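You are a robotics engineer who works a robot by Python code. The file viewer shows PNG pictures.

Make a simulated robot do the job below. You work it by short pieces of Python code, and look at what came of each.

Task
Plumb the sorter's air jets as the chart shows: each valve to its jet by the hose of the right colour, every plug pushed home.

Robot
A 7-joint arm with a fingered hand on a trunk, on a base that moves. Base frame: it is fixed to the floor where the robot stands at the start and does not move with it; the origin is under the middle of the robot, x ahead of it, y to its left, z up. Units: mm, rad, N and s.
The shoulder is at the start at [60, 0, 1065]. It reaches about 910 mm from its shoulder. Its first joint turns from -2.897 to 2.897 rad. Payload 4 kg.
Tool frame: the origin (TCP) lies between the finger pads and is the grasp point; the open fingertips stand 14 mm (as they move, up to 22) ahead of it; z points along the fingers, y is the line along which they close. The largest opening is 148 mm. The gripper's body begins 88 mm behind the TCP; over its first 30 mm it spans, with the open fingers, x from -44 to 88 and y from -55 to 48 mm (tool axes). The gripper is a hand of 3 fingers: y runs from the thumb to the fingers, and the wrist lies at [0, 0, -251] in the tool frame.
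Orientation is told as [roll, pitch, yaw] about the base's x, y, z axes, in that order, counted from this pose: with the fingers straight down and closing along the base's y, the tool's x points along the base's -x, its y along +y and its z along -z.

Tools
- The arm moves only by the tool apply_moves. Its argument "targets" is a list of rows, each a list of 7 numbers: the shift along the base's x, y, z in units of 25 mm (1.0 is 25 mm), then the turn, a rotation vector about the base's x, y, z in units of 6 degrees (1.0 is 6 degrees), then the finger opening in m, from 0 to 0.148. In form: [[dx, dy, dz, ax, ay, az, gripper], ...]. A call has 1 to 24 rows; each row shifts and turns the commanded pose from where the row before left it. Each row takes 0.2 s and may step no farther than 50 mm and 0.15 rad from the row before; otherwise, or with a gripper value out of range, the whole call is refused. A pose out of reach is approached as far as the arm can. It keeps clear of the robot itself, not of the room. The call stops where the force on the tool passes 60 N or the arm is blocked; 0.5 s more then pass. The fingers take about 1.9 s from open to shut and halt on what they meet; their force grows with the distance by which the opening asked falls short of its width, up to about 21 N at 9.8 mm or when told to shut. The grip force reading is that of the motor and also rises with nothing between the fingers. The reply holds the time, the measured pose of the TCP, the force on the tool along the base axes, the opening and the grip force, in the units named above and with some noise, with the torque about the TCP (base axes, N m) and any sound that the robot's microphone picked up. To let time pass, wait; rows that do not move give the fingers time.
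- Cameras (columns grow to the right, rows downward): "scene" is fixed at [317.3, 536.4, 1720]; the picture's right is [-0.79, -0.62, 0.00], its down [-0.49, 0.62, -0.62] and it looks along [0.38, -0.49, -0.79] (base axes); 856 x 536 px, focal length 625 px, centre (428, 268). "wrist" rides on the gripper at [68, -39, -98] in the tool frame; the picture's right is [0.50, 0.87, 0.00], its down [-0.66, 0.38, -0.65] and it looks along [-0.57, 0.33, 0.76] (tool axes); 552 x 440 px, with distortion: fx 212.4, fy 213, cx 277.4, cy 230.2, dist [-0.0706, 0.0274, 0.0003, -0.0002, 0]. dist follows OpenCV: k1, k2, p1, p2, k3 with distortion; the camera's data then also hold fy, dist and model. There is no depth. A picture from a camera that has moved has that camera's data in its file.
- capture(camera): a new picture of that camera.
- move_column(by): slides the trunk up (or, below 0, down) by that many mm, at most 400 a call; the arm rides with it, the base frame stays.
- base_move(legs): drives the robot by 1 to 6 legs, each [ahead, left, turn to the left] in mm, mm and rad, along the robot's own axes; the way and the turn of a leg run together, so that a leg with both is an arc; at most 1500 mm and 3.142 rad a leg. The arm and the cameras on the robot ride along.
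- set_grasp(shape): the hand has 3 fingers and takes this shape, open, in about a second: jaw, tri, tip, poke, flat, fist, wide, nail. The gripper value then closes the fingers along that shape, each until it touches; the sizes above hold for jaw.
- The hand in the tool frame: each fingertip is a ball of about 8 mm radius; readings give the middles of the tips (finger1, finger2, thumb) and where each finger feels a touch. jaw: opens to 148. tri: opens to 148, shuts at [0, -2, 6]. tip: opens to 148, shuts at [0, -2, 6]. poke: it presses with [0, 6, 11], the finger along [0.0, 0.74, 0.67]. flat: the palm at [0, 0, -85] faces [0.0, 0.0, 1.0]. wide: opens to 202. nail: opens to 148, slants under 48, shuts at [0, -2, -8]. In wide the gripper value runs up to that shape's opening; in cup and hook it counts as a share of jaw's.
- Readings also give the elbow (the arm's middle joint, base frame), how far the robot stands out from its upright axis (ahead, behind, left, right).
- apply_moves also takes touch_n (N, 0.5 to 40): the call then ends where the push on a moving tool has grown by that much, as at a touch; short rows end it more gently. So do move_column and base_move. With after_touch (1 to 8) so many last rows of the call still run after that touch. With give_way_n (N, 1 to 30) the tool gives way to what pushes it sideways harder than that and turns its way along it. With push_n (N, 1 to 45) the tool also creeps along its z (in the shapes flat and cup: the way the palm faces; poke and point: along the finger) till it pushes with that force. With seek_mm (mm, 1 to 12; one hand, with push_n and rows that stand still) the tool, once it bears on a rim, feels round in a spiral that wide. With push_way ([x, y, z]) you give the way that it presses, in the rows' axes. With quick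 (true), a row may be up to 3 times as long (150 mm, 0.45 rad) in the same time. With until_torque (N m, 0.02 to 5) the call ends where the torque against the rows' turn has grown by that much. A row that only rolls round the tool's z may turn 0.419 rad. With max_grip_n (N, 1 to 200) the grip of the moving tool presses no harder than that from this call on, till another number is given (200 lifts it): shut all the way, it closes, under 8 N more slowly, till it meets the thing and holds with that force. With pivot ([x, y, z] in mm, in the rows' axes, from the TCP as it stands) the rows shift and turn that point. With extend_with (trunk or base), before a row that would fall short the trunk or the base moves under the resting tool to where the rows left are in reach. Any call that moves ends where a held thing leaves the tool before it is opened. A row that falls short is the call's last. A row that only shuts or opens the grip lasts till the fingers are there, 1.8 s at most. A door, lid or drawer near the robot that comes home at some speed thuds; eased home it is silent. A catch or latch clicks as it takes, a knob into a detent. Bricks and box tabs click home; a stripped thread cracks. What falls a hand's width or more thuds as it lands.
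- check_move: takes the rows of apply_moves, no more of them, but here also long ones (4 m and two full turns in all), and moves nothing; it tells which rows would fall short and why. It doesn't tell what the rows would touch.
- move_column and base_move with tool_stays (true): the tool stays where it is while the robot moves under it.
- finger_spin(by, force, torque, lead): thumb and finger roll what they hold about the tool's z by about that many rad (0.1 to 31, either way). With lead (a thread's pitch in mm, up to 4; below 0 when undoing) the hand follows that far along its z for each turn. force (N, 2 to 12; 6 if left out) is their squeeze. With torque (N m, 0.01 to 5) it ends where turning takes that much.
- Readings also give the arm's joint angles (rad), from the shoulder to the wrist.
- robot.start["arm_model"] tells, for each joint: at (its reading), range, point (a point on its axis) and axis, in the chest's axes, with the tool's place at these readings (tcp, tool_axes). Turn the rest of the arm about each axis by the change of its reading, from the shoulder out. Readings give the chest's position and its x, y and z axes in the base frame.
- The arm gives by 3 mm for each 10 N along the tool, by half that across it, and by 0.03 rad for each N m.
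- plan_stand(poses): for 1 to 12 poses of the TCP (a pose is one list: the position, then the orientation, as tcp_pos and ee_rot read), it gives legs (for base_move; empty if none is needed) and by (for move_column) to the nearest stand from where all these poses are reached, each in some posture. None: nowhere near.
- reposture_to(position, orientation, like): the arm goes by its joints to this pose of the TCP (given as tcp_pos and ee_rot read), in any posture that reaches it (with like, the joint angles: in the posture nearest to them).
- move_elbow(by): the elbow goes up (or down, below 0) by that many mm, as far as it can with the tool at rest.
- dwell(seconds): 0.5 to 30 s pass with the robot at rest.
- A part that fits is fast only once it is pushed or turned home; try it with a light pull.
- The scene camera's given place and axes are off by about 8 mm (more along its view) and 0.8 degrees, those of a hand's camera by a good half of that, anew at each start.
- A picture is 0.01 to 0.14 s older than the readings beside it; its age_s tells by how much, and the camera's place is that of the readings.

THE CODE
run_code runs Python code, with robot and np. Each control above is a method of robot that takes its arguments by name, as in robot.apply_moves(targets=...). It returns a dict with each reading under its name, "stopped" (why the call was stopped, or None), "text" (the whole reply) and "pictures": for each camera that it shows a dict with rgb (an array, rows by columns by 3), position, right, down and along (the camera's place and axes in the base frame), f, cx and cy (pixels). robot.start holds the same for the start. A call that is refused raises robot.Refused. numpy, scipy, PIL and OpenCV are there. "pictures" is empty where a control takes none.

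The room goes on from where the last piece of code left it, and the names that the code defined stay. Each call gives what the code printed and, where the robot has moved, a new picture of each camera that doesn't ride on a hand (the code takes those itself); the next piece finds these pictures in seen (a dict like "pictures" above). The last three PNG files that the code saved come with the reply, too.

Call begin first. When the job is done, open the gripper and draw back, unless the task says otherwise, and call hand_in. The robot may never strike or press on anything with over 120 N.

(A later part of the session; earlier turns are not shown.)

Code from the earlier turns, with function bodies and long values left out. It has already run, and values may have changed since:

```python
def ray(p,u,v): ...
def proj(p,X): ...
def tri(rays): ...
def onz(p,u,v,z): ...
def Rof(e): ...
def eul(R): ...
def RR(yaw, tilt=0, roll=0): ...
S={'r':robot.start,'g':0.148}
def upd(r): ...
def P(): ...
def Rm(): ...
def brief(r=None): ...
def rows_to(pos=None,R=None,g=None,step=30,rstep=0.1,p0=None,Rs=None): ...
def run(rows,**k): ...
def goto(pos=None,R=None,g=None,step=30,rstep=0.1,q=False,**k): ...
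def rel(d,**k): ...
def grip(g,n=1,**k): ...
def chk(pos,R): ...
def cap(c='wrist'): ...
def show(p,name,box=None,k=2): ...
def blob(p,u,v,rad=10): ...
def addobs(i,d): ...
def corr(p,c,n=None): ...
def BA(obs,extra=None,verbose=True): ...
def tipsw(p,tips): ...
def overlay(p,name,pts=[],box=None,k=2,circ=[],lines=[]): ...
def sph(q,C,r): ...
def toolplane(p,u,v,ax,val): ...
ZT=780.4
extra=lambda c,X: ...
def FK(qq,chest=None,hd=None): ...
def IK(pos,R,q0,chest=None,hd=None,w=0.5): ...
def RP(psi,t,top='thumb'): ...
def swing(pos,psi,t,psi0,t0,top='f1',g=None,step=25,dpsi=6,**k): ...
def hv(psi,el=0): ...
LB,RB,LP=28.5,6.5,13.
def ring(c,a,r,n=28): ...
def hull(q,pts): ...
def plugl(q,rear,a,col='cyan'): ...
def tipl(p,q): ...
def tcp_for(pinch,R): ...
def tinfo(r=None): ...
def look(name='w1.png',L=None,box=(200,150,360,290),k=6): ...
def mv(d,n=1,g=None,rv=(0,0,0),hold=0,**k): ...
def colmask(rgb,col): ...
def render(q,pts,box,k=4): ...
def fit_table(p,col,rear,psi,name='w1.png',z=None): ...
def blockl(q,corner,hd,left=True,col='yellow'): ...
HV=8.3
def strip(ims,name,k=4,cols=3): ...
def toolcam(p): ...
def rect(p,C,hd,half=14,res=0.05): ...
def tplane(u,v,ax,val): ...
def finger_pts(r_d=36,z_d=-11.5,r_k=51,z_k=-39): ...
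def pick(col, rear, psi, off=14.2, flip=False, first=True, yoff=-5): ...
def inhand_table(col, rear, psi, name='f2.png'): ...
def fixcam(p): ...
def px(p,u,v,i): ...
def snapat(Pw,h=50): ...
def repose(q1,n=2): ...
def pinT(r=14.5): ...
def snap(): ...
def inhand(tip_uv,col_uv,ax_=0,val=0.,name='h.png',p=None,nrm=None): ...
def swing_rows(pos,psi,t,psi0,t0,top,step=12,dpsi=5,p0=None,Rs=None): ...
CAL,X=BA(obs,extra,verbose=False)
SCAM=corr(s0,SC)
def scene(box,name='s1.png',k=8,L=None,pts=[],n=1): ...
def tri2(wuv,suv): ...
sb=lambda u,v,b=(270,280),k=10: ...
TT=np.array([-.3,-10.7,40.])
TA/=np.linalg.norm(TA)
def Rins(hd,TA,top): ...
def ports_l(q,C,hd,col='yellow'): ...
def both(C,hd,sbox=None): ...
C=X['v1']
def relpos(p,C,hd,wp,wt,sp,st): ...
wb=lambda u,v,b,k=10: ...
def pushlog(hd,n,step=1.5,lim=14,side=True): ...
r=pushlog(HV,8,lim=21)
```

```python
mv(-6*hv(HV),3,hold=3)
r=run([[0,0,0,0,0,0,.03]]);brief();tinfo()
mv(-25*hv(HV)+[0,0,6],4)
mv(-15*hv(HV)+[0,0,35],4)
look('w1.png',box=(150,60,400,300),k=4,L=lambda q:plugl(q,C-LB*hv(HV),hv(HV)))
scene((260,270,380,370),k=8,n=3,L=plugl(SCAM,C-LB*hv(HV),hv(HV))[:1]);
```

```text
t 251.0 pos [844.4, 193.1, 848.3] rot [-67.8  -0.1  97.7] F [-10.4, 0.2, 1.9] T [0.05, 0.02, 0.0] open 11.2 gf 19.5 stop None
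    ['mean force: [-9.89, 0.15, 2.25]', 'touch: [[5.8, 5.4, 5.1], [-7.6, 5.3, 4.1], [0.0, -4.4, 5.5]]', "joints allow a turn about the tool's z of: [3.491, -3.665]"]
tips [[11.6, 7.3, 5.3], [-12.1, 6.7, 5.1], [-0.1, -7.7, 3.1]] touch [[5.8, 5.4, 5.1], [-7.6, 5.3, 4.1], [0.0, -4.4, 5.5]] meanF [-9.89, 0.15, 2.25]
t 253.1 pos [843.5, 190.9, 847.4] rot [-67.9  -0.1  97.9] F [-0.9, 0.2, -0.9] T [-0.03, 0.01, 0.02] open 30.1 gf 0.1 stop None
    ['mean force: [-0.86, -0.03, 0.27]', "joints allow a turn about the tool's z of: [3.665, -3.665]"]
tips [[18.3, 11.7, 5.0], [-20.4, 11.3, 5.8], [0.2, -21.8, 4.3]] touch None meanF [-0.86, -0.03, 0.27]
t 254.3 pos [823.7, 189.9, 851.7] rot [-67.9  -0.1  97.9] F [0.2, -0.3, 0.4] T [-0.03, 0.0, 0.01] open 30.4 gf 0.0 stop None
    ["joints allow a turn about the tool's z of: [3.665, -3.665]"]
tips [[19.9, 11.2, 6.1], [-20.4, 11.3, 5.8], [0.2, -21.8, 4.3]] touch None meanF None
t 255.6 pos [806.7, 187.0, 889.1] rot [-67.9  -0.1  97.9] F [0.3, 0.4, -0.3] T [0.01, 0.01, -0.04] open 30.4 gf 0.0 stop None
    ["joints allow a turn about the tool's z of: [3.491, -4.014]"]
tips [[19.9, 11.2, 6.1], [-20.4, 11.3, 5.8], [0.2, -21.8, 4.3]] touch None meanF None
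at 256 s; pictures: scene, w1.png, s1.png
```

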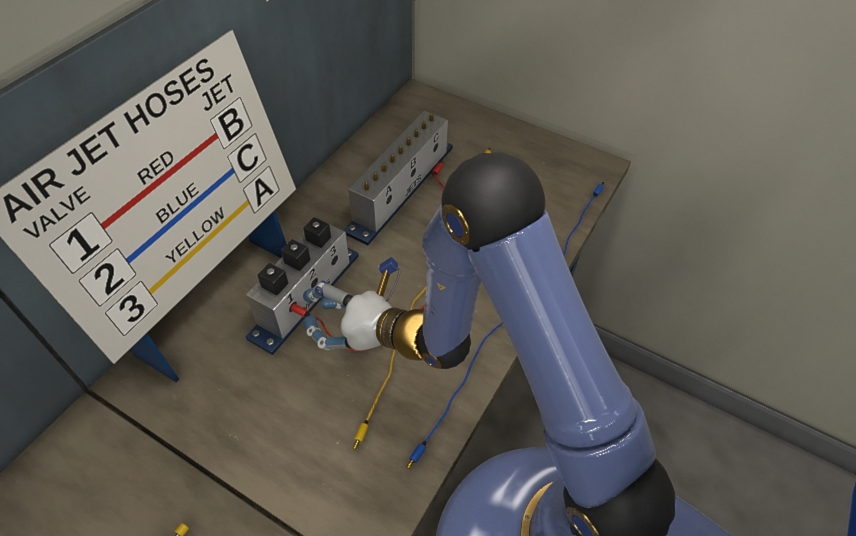

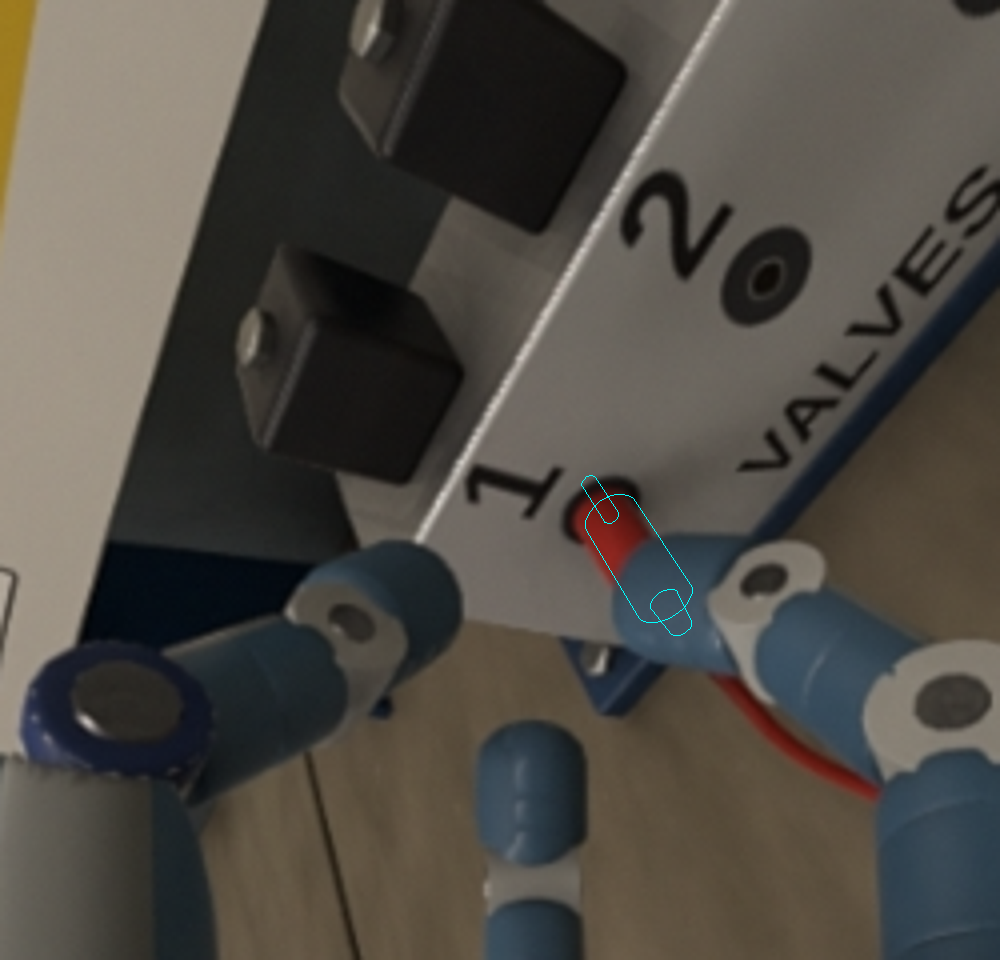

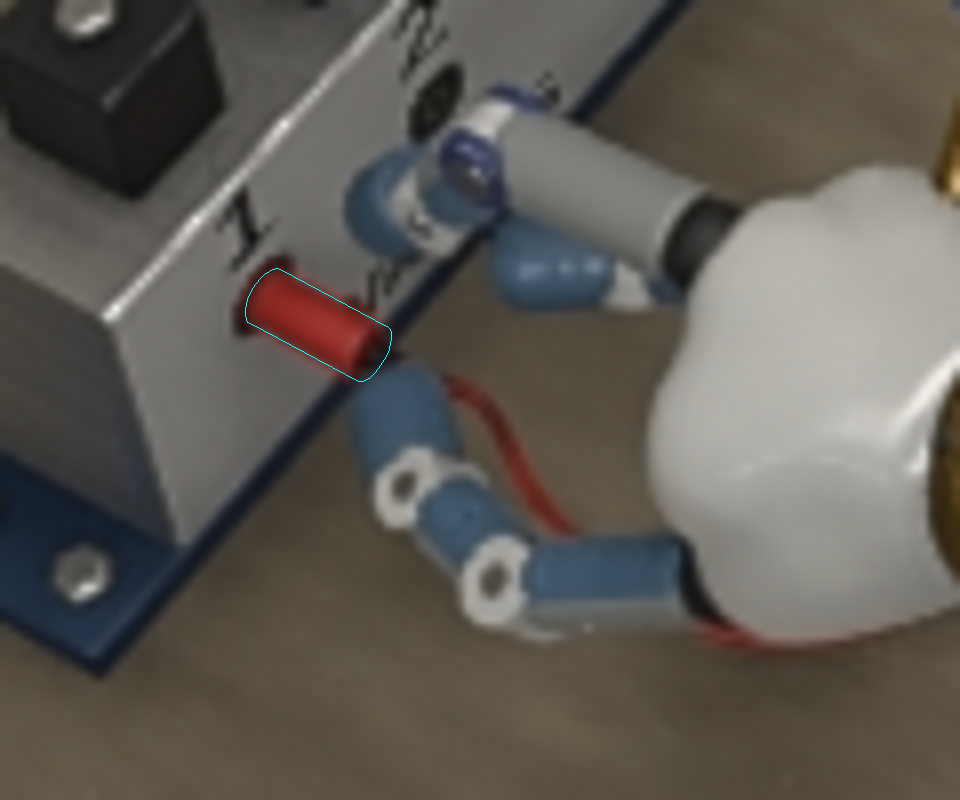

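```python
yr=X['yt']-(LB+13)*hv(108); yr[2]=ZT+6.5; yp=108.
PS,TI=108,60
Rg=RP(PS,TI,'thumb'); pin=yr+8*hv(PS); pin[2]=ZT+8.4
tg=pin-Rg@pinT()
r=run(swing_rows([770,200,910],30,62,HV,67.8,'thumb',step=20,dpsi=6)); brief()
r=run(swing_rows(tg+[0,0,70],PS,TI,30,62,'thumb',step=20,dpsi=6)); brief(); print(r['joint angles'])
goto(tg+[0,0,22],Rg,g=0.05,step=10)
look('w1.png',L=lambda q:plugl(q,yr,hv(yp)),box=(180,120,400,320),k=5);
```

```text
t 256.9 pos [771.1, 200.2, 909.0] rot [-61.8   0.1 119.6] F [0.2, -0.2, -0.2] T [0.01, 0.01, -0.03] open 30.4 gf 0.2 stop None
    ["joints allow a turn about the tool's z of: [4.014, -4.014]"]
t 260.1 pos [646.0, 264.7, 867.6] rot [ -60.2    0.1 -161.9] F [-0.9, -0.1, 1.3] T [0.0, 0.03, 0.01] open 30.4 gf 0.1 stop None
    ["joints allow a turn about the tool's z of: [2.967, -4.887]"]
[0.326, 0.841, -0.079, 1.82, 0.782, 1.421, 0.333]
t 261.4 pos [646.2, 265.8, 820.5] rot [ -60.3    0.1 -162. ] F [0.5, 0.6, -0.4] T [-0.02, 0.06, 0.0] open 50.5 gf 0.1 stop None
    ["joints allow a turn about the tool's z of: [2.967, -4.712]"]
at 261 s; pictures: scene, w1.png
```

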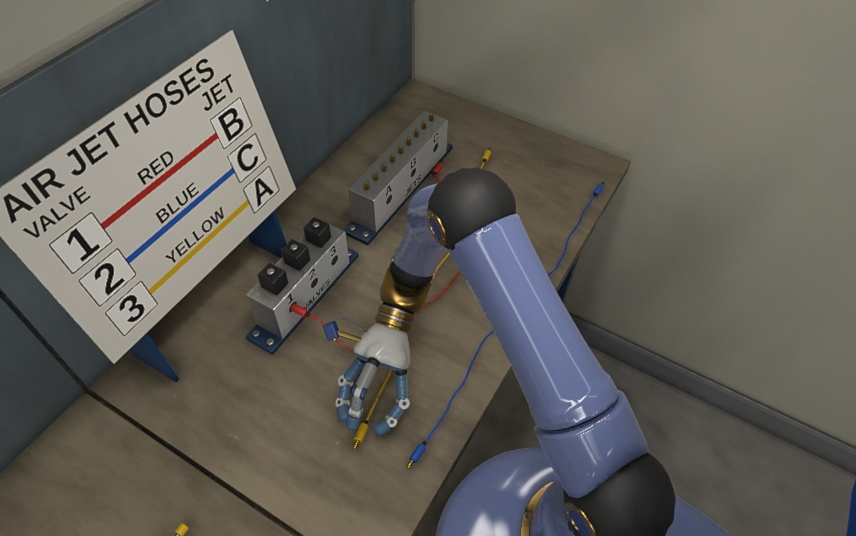

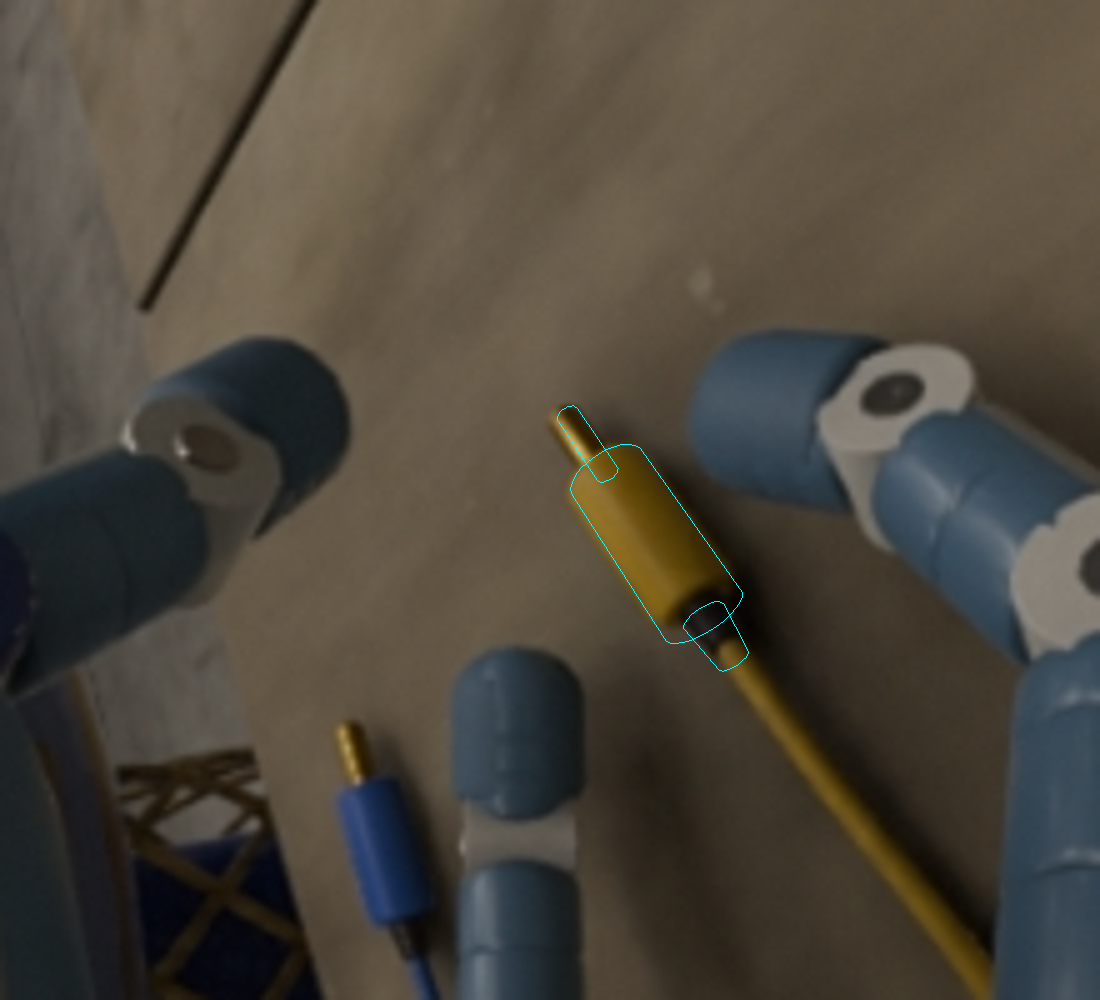

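```python
goto(tg+[0,0,9]+1*hv(PS+90),Rg,g=0.03,step=8)
mv([0,0,-4],2,g=0.022,hold=2)
ims=[snap()]
mv([0,0,-9],9,touch_n=4); ims.append(snap())
r=run([[0,0,0,0,0,0,.022]]*4,push_n=4,push_way=[0,0,-1]);brief();tinfo(); ims.append(snap())
strip(ims,'w1.png')
```

```text
t 262.3 pos [646.0, 265.5, 807.2] rot [ -59.5   -0.3 -162. ] F [0.1, -0.2, -0.2] T [-0.01, 0.0, -0.03] open 31.6 gf 0.0 stop None
    ["joints allow a turn about the tool's z of: [2.967, -4.712]"]
t 263.6 pos [645.7, 266.7, 803.7] rot [ -59.5   -0.3 -162. ] F [-0.2, 1.1, -0.4] T [-0.01, 0.01, 0.0] open 23.4 gf 0.1 stop None
    ['mean force: [-0.11, -0.18, 0.2]', "joints allow a turn about the tool's z of: [2.967, -4.712]"]
tips [[16.2, 9.6, 5.3], [-15.9, 8.8, 4.8], [-0.6, -19.0, 3.8]] touch None meanF [-0.11, -0.18, 0.2]
t 265.5 pos [645.4, 265.5, 798.4] rot [ -59.5   -0.3 -162. ] F [0.3, -0.2, 3.8] T [-0.03, -0.04, 0.03] open 21.1 gf 0.0 stop stopped in row 7: the force on the tool changed by as much as was asked; the commanded pose now lies on the row's line, as far along as the tool got
    ['touch: [[30.7, 23.5, -3.5], [-19.4, 15.8, 10.4], -]', "joints allow a turn about the tool's z of: [2.967, -4.712]", "stopped in row 7: the force on the tool changed by as much as was asked; the commanded pose now lies on the row's line, as far along as the tool got"]
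tips [[16.0, 8.7, 6.2], [-16.4, 9.1, 6.1], [0.4, -19.2, 6.5]] touch [[30.7, 23.5, -3.5], [-19.4, 15.8, 10.4], None] meanF None
t 266.6 pos [645.0, 266.5, 800.2] rot [ -59.6   -0.2 -162.1] F [-0.1, 1.5, 4.3] T [-0.01, -0.01, 0.03] open 21.9 gf 0.0 stop None
    ['mean force: [-0.22, 0.84, 4.66]', 'touch: [[18.8, 16.4, 11.0], [-19.2, 15.5, 10.7], -]', "joints allow a turn about the tool's z of: [2.967, -4.712]"]
tips [[15.8, 9.3, 6.5], [-16.4, 9.1, 6.1], [0.4, -19.2, 6.5]] touch [[18.8, 16.4, 11.0], [-19.2, 15.5, 10.7], None] meanF [-0.22, 0.84, 4.66]
at 267 s; pictures: scene, w1.png
```

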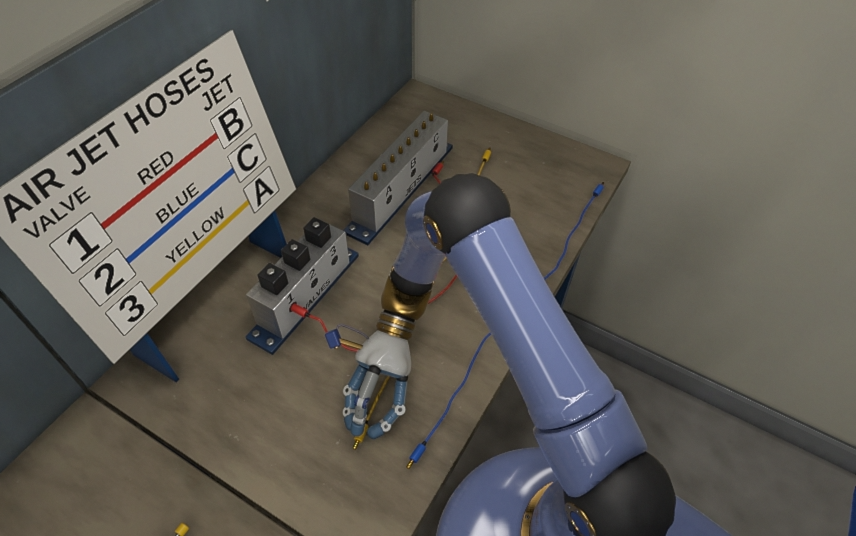

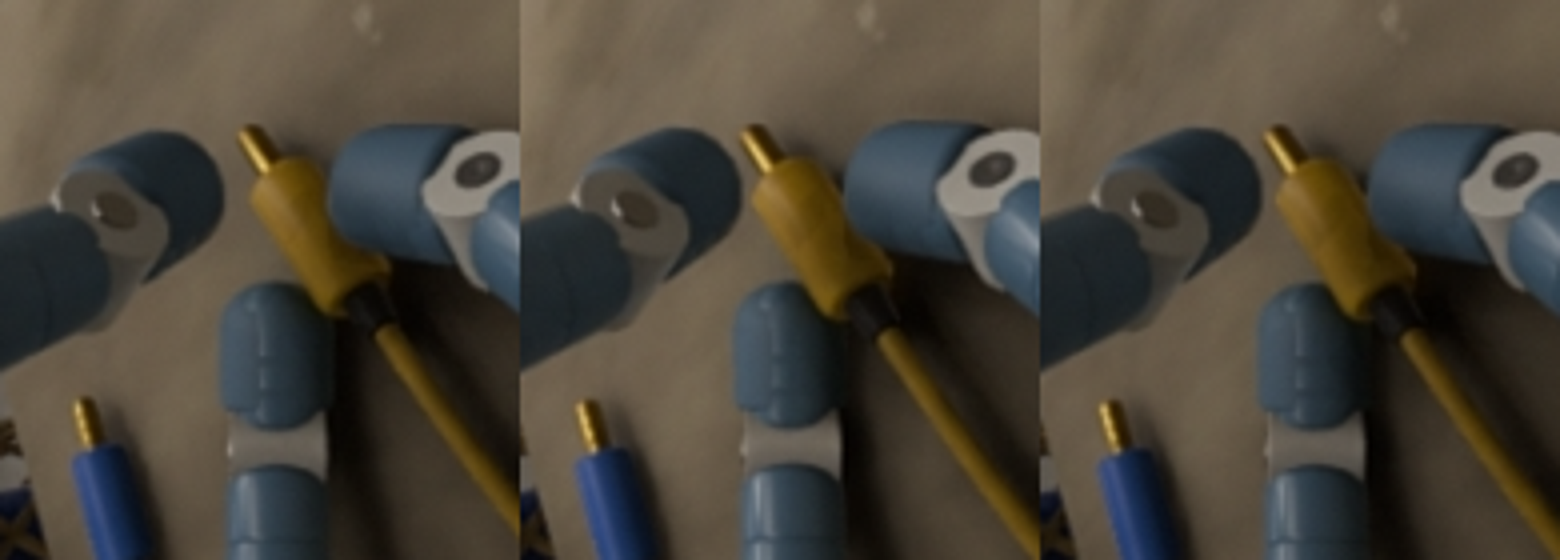

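```python
r=run([[0,0,-.8/25,0,0,0,0.],[0,0,-.8/25,0,0,0,0.],[0,0,0,0,0,0,0.],[0,0,0,0,0,0,0.]],max_grip_n=5);brief();tinfo(); ims=[snap()]
r=run([[0,0,0,0,0,0,0.]]*4,push_n=4,push_way=[0,0,-1]);brief();tinfo(); ims.append(snap())
mv([0,0,12],6,hold=3); ims.append(snap())
strip(ims,'w1.png')
```

```text
t 268.4 pos [645.1, 265.8, 796.7] rot [ -59.6   -0.3 -162.1] F [-0.4, 0.3, 2.1] T [0.02, 0.02, 0.04] open 7.4 gf 5.1 stop None
    ['mean force: [0.22, 0.09, 2.1]', 'touch: [[7.7, 6.2, 5.4], [-6.4, 5.7, 5.9], [-0.3, -0.8, 7.8]]', "joints allow a turn about the tool's z of: [2.967, -4.712]"]
tips [[12.7, 5.0, 6.3], [-12.5, 5.3, 5.7], [-0.8, -6.9, 5.1]] touch [[7.7, 6.2, 5.4], [-6.4, 5.7, 5.9], [-0.3, -0.8, 7.8]] meanF [0.22, 0.09, 2.1]
t 269.4 pos [645.1, 265.7, 796.5] rot [ -59.6   -0.3 -162.1] F [-0.2, -0.6, 4.3] T [0.0, 0.0, 0.0] open 7.4 gf 5.0 stop None
    ['mean force: [-0.05, -0.22, 3.05]', 'touch: [[7.6, 5.8, 5.2], [-6.8, 5.8, 5.5], [0.0, -1.6, 8.0]]', "joints allow a turn about the tool's z of: [2.967, -4.712]"]
tips [[12.7, 5.0, 6.3], [-13.5, 5.0, 5.0], [-0.8, -6.9, 5.1]] touch [[7.6, 5.8, 5.2], [-6.8, 5.8, 5.5], [0.0, -1.6, 8.0]] meanF [-0.05, -0.22, 3.05]
t 271.3 pos [646.1, 264.8, 807.5] rot [ -59.6   -0.3 -162.1] F [-0.4, -0.4, -0.8] T [0.0, -0.01, 0.0] open 7.6 gf 5.2 stop None
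    ['mean force: [0.06, -0.21, -0.2]', 'touch: [[7.2, 7.0, 6.5], [-7.3, 7.0, 5.9], [-0.2, 0.5, 7.9]]', "joints allow a turn about the tool's z of: [2.967, -4.712]"]
tips [[12.5, 6.8, 6.0], [-12.3, 5.2, 4.9], [0.4, -5.6, 5.1]] touch [[7.2, 7.0, 6.5], [-7.3, 7.0, 5.9], [-0.2, 0.5, 7.9]] meanF [0.06, -0.21, -0.2]
at 271 s; pictures: scene, w1.png
```

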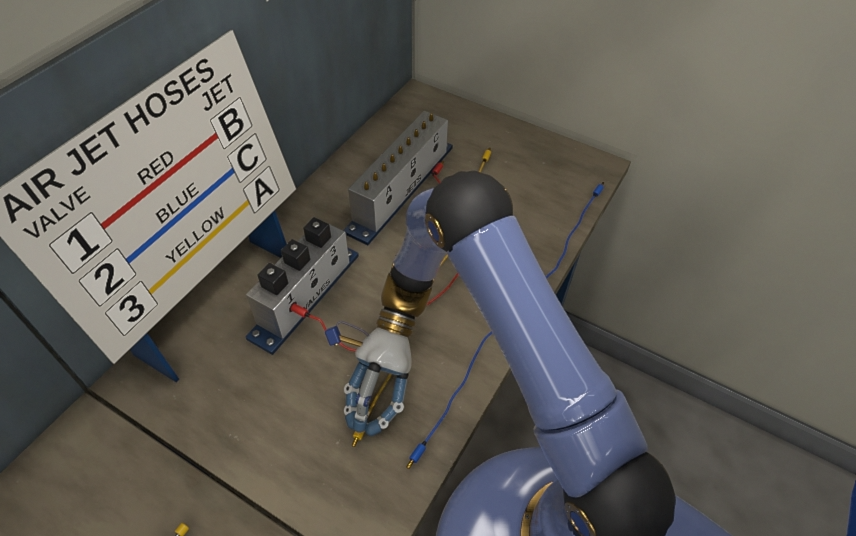

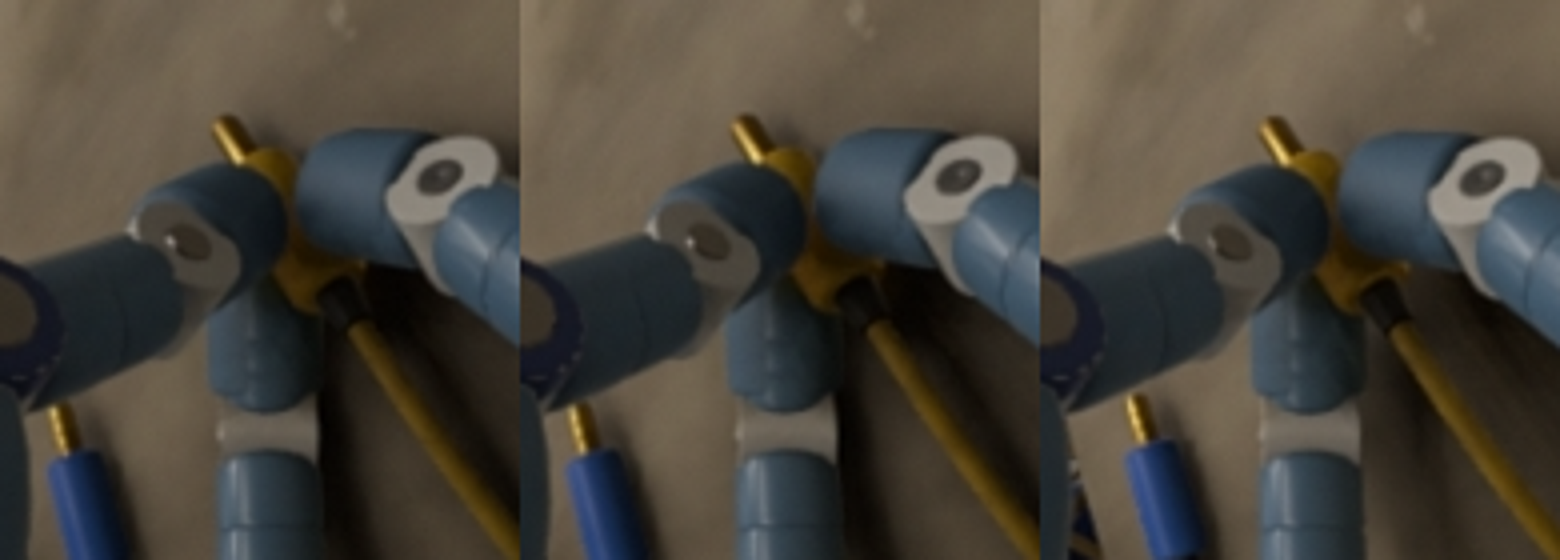

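```python
ims=[snap()]
r=upd(robot.dwell(seconds=4));brief();tinfo(); ims.append(snap())
mv([10,-5,30],6,hold=2); ims.append(snap())
strip(ims,'w1.png')
```

```text
t 275.3 pos [646.1, 264.9, 807.4] rot [ -59.6   -0.3 -162.1] F [-0.6, 0.0, 0.0] T [0.01, 0.01, -0.02] open 6.4 gf 4.9 stop None
    ['mean force: [-0.13, -0.01, -0.27]', 'touch: [[7.0, 6.7, 5.0], [-6.2, 7.4, 5.7], [0.7, -1.0, 8.0]]']
tips [[12.7, 4.8, 5.8], [-12.3, 5.2, 4.9], [0.7, -6.2, 5.4]] touch [[7.0, 6.7, 5.0], [-6.2, 7.4, 5.7], [0.7, -1.0, 8.0]] meanF [-0.13, -0.01, -0.27]
t 277.1 pos [655.9, 261.7, 838.5] rot [ -59.6   -0.3 -162.1] F [0.1, -0.5, -0.2] T [-0.02, -0.01, 0.02] open 6.4 gf 4.8 stop None
    ['mean force: [-0.23, -0.13, -0.54]', 'touch: [[6.8, 7.1, 6.6], [-6.4, 6.9, 6.8], [0.1, -0.7, 7.9]]', "joints allow a turn about the tool's z of: [2.967, -4.712]"]
tips [[12.7, 4.8, 5.8], [-12.3, 4.5, 5.1], [0.7, -6.2, 5.4]] touch [[6.8, 7.1, 6.6], [-6.4, 6.9, 6.8], [0.1, -0.7, 7.9]] meanF [-0.23, -0.13, -0.54]
at 277 s; pictures: scene, w1.png
```

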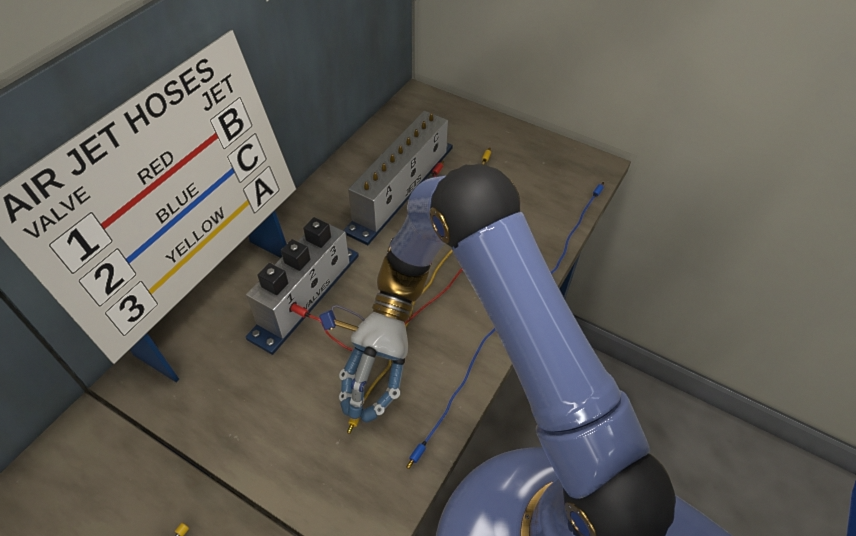

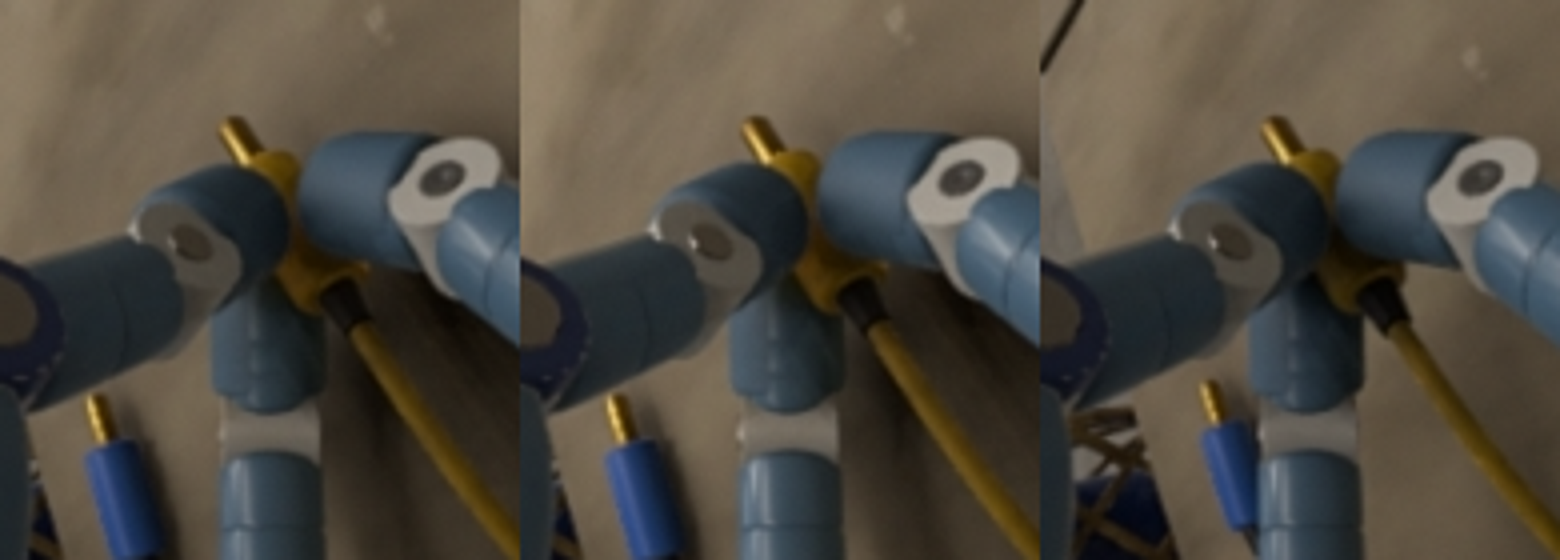

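```python
r=run(swing_rows([715,170,875],70,62,108,60,'thumb',step=10,dpsi=4)); brief(); tinfo()
if not r['stopped']:
    r=run(swing_rows([805,67,860],HV,66,70,62,'thumb',step=10,dpsi=4)); brief(); tinfo(); print(r['joint angles'],r['elbow'])
p=cap(); overlay(p,'w1.png',box=(235,170,315,260),k=11)
c=proj(SCAM,P()).astype(int); sbx=(c[0]-50,c[1]-40,c[0]+40,c[1]+35); print(sbx); scene(sbx,k=12,n=3);
```

```text
t 279.9 pos [713.8, 168.5, 873.5] rot [-62.2   0.2 159.9] F [-0.5, 0.5, 0.2] T [-0.03, 0.02, -0.01] open 6.3 gf 5.3 stop None
    ['touch: [[6.8, 6.8, 6.2], [-6.9, 6.5, 6.9], [-0.1, 0.3, 7.5]]', "joints allow a turn about the tool's z of: [2.618, -5.061]"]
tips [[12.7, 4.8, 5.8], [-12.3, 4.5, 5.1], [0.0, -6.2, 5.9]] touch [[6.8, 6.8, 6.2], [-6.9, 6.5, 6.9], [-0.1, 0.3, 7.5]] meanF None
t 283.4 pos [804.7, 68.3, 858.8] rot [-65.9  -0.4  98.3] F [-0.1, 0.2, -0.6] T [0.0, -0.02, 0.0] open 6.6 gf 4.7 stop None
    ['touch: [[6.8, 7.2, 6.2], [-6.8, 6.8, 6.0], [-0.1, 0.3, 8.2]]', "joints allow a turn about the tool's z of: [4.014, -4.189]"]
tips [[11.6, 5.2, 4.8], [-12.3, 4.5, 5.1], [0.0, -6.2, 5.9]] touch [[6.8, 7.2, 6.2], [-6.8, 6.8, 6.0], [-0.1, 0.3, 8.2]] meanF None
[0.599, 0.785, 0.002, 2.206, 2.346, 1.04, 0.124] [508.1, 82.9, 1278.9]
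(np.int64(320), np.int64(233), np.int64(410), np.int64(308))
at 283 s; pictures: scene, w1.png, s1.png
```

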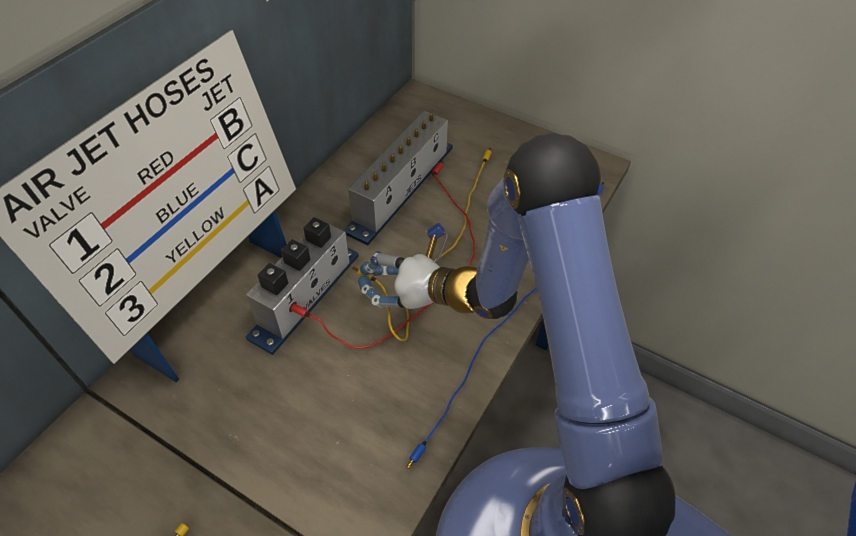

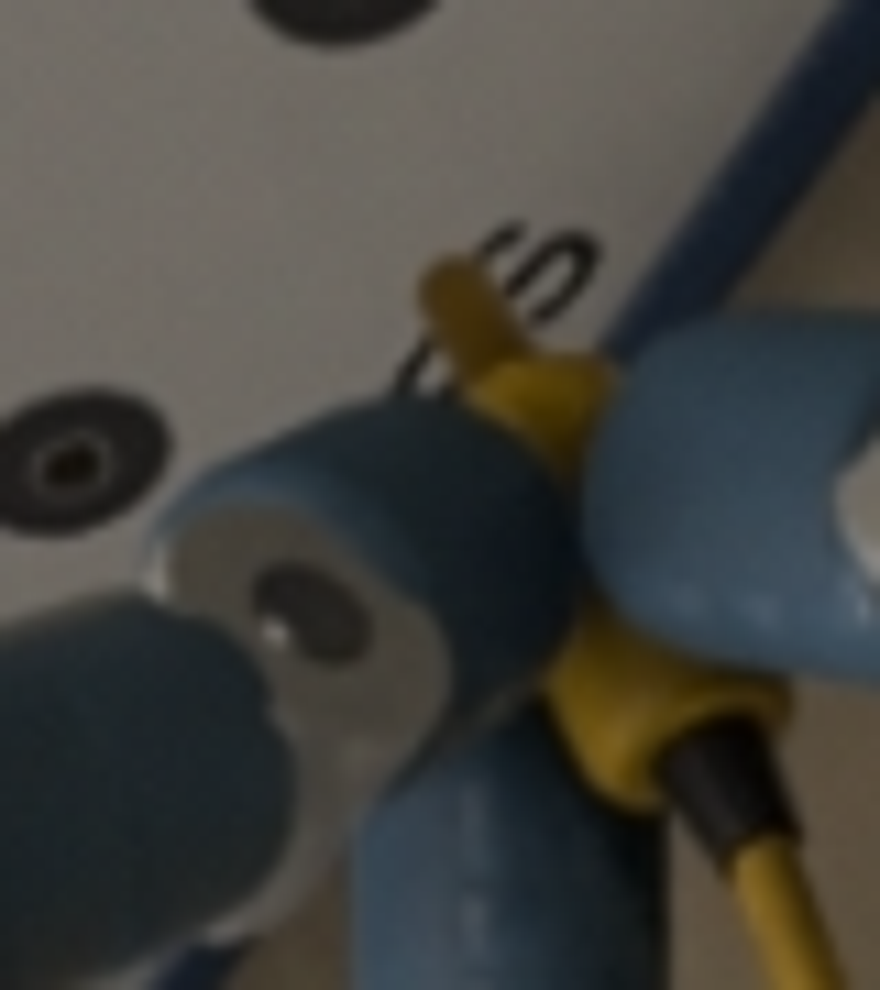

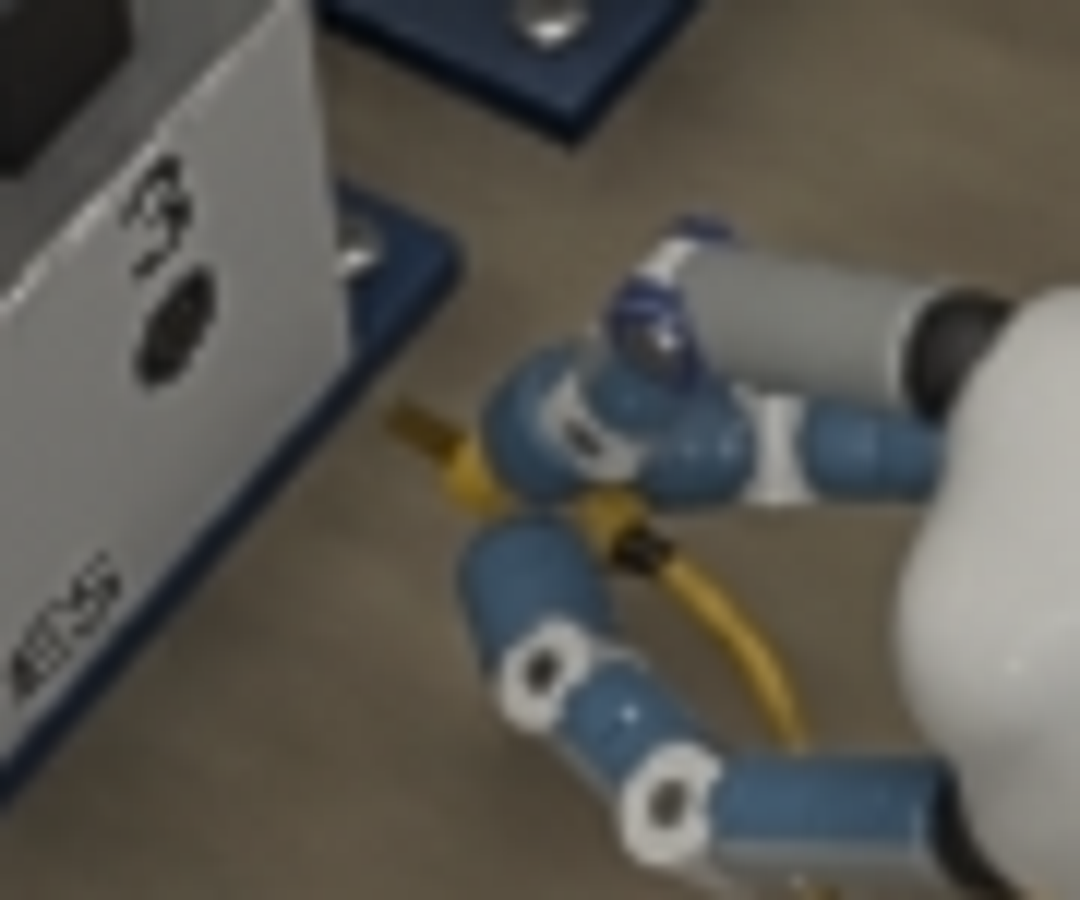

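```python
def setplug(wt,wc,st,sc,sbx,ks=12):
    global TT,TA
    t,e1=tri2(wb(*wt,(235,170),11),wb(*st,sbx,ks)); c,e2=tri2(wb(*wc,(235,170),11),wb(*sc,sbx,ks))
    a=(t-c)/np.linalg.norm(t-c); print('stereo',t,c,e1,e2,np.linalg.norm(t-c),a)
    t2,a2=inhand(wb(*wt,(235,170),11),wb(*wc,(235,170),11),p=p)
    TT=(t+t2)/2; TA=(a+a2)/np.linalg.norm(a+a2); print(TT,TA)
setplug((452,290),(762,850),(393,418),(665,560),sbx)
C=X['v3']
Ri=Rins(HV,TA,'thumb'); tg=C-7*hv(HV)-Ri@TT
goto(tg-8*hv(HV),Ri,step=8,rstep=.05); goto(tg,Ri,step=4); tinfo(); print(S['r']['joint angles'])
p=both(C,HV)
```

```text
stereo [-0.87 -5.85 39.91] [-0.91 15.02 -4.15] 1.9 2.2 48.75506945683022 [ 0.   -0.43  0.9 ]
tip [ 0.   -6.01 37.8 ] collar [ 0.   14.66 -5.71] len 48.17038126023309 axis [ 0.   -0.43  0.9 ] pitch 64.58772499772647
[-0.44 -5.93 38.86] [ 0.   -0.43  0.9 ]
t 284.7 pos [834.3, 70.5, 854.0] rot [-64.7   0.2  98.4] F [-0.6, -0.2, -0.2] T [-0.04, -0.01, -0.04] open 6.6 gf 4.5 stop None
    ['touch: [[6.8, 7.0, 6.1], [-6.9, 6.1, 5.8], [0.1, -0.1, 8.5]]', "joints allow a turn about the tool's z of: [4.014, -4.189]"]
t 285.9 pos [843.2, 69.8, 849.8] rot [-64.7   0.2  98.4] F [0.1, 0.1, 0.0] T [0.01, 0.0, -0.02] open 6.6 gf 4.9 stop None
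    ['touch: [[7.1, 6.9, 6.0], [-6.9, 6.8, 6.0], [-0.1, -0.3, 8.3]]', "joints allow a turn about the tool's z of: [4.014, -4.189]"]
tips [[11.6, 5.2, 4.8], [-12.3, 4.5, 5.1], [0.0, -6.2, 5.9]] touch [[7.1, 6.9, 6.0], [-6.9, 6.8, 6.0], [-0.1, -0.3, 8.3]] meanF None
[0.552, 0.827, 0.019, 2.089, 2.379, 0.951, 0.155]
tip rel port: ahead -6.1 left -1.2 up -1.7 axis [8.41 0.07]
wbox (np.int64(230), np.int64(155), np.int64(320), np.int64(255))
sbox (np.int64(314), np.int64(234), np.int64(384), np.int64(294))
at 286 s; pictures: scene, h.png, w1.png, s1.png
```

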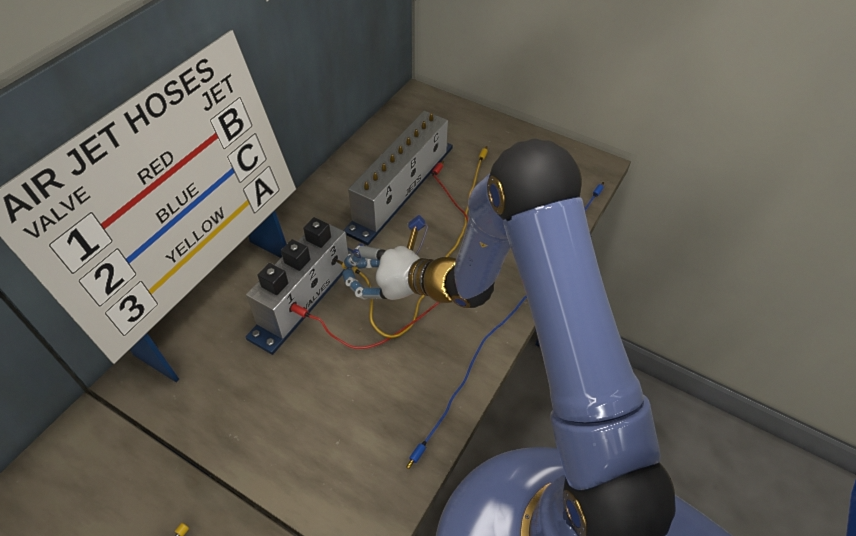

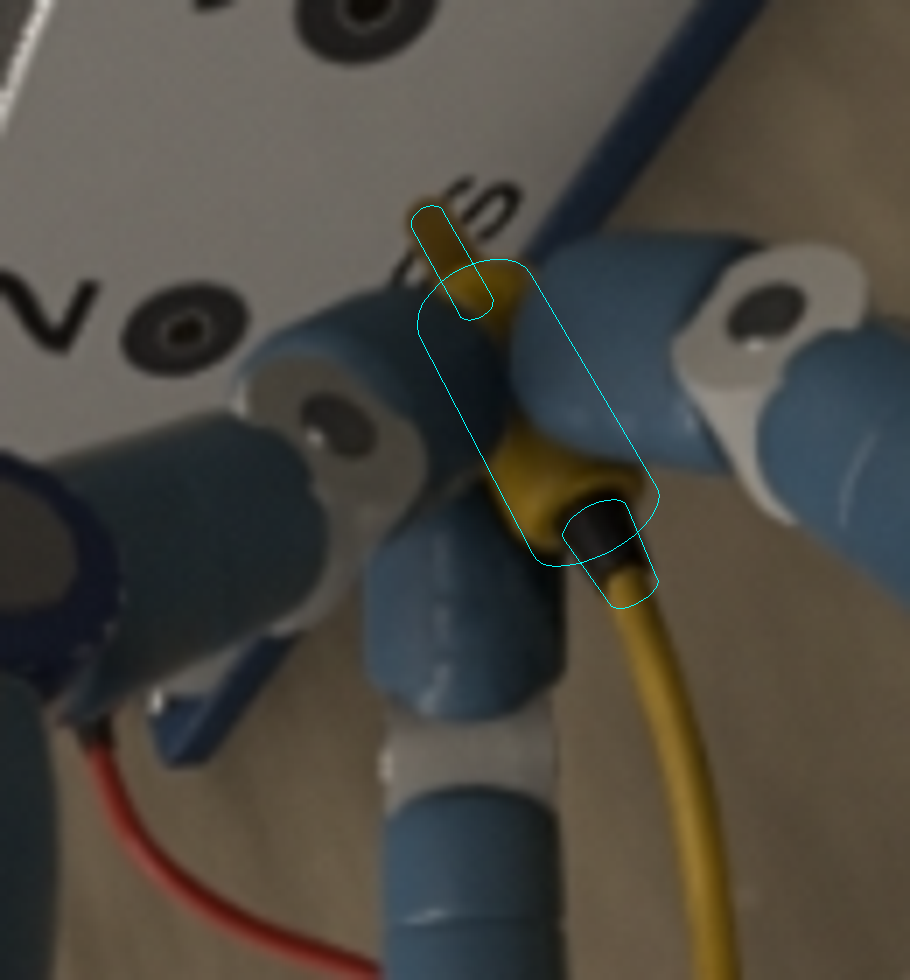

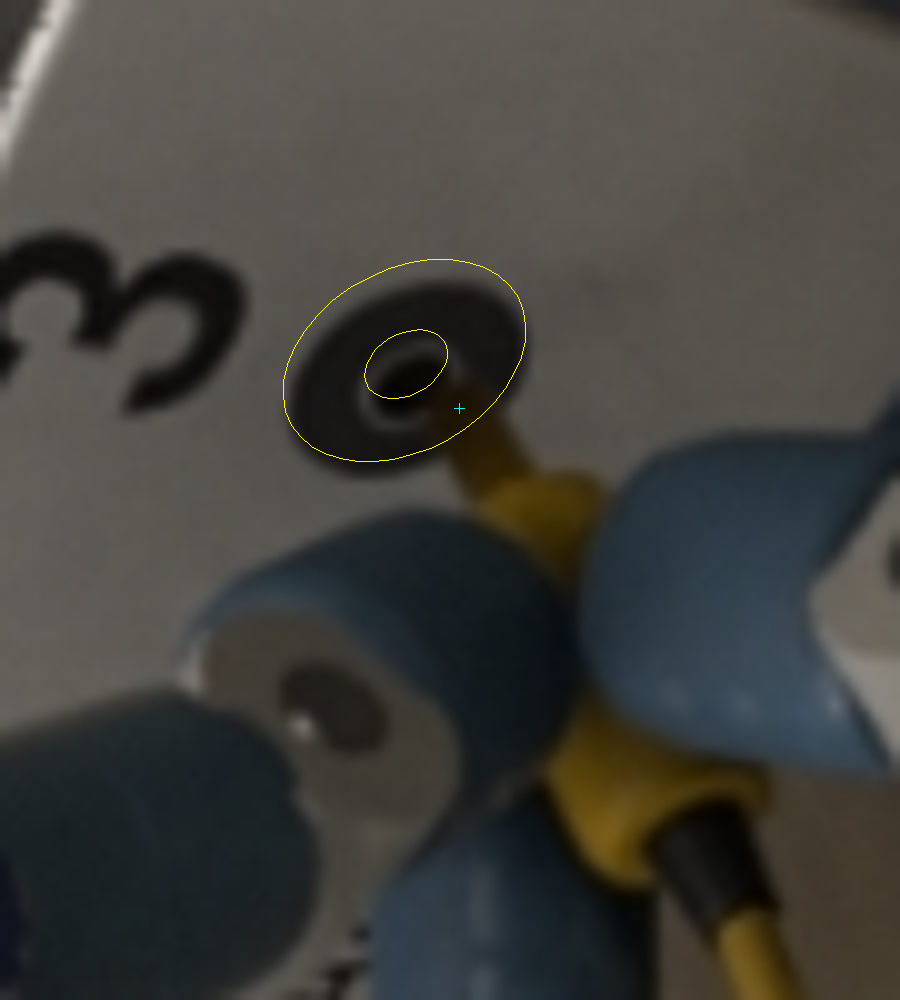

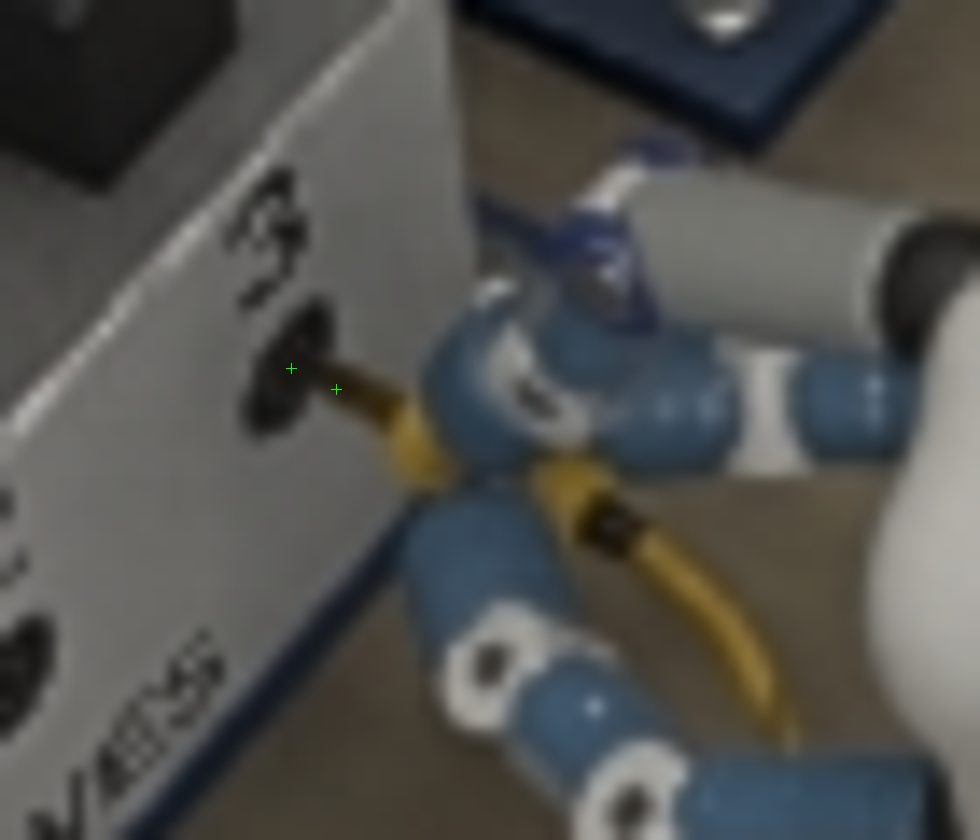

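```python
def rp(wp,wt,sp,st,wbx,sbx): return relpos(p,C,HD,wb(*wp,wbx),wb(*wt,wbx),wb(*sp,sbx,14),wb(*st,sbx,14))
def fix(o,gap=2.0): return mv((-gap-o[0])*hv(HD)-o[1]*hv(HD+90)+[0,0,-o[2]],2,hold=2)
HD=HV
o=rp((409,381),(459,410),(289,367),(322,376),(230,155),(314,234))
fix(o)
p=both(C,HD)
```

```text
tip rel port (ahead,left,up) [-4.37 -1.53 -1.73] [0.3, 0.3, 0.3, 0.8]
t 286.9 pos [844.9, 71.8, 852.9] rot [-64.7   0.2  98.4] F [0.8, -0.5, -0.2] T [-0.02, 0.04, 0.01] open 6.6 gf 5.3 stop None
    ['mean force: [0.46, 0.23, -0.07]', 'touch: [[7.1, 6.1, 6.3], [-6.5, 6.9, 6.8], [0.2, -0.1, 8.1]]', "joints allow a turn about the tool's z of: [4.014, -4.189]"]
tips [[11.6, 5.2, 4.8], [-12.3, 4.5, 5.1], [0.0, -6.2, 5.9]] touch [[7.1, 6.1, 6.3], [-6.5, 6.9, 6.8], [0.2, -0.1, 8.1]] meanF [0.46, 0.23, -0.07]
tip rel port: ahead -4.1 left 0.5 up 1.4 axis [8.41 0.07]
wbox (np.int64(230), np.int64(155), np.int64(320), np.int64(255))
sbox (np.int64(314), np.int64(234), np.int64(384), np.int64(294))
at 287 s; pictures: scene, w1.png, s1.png
```

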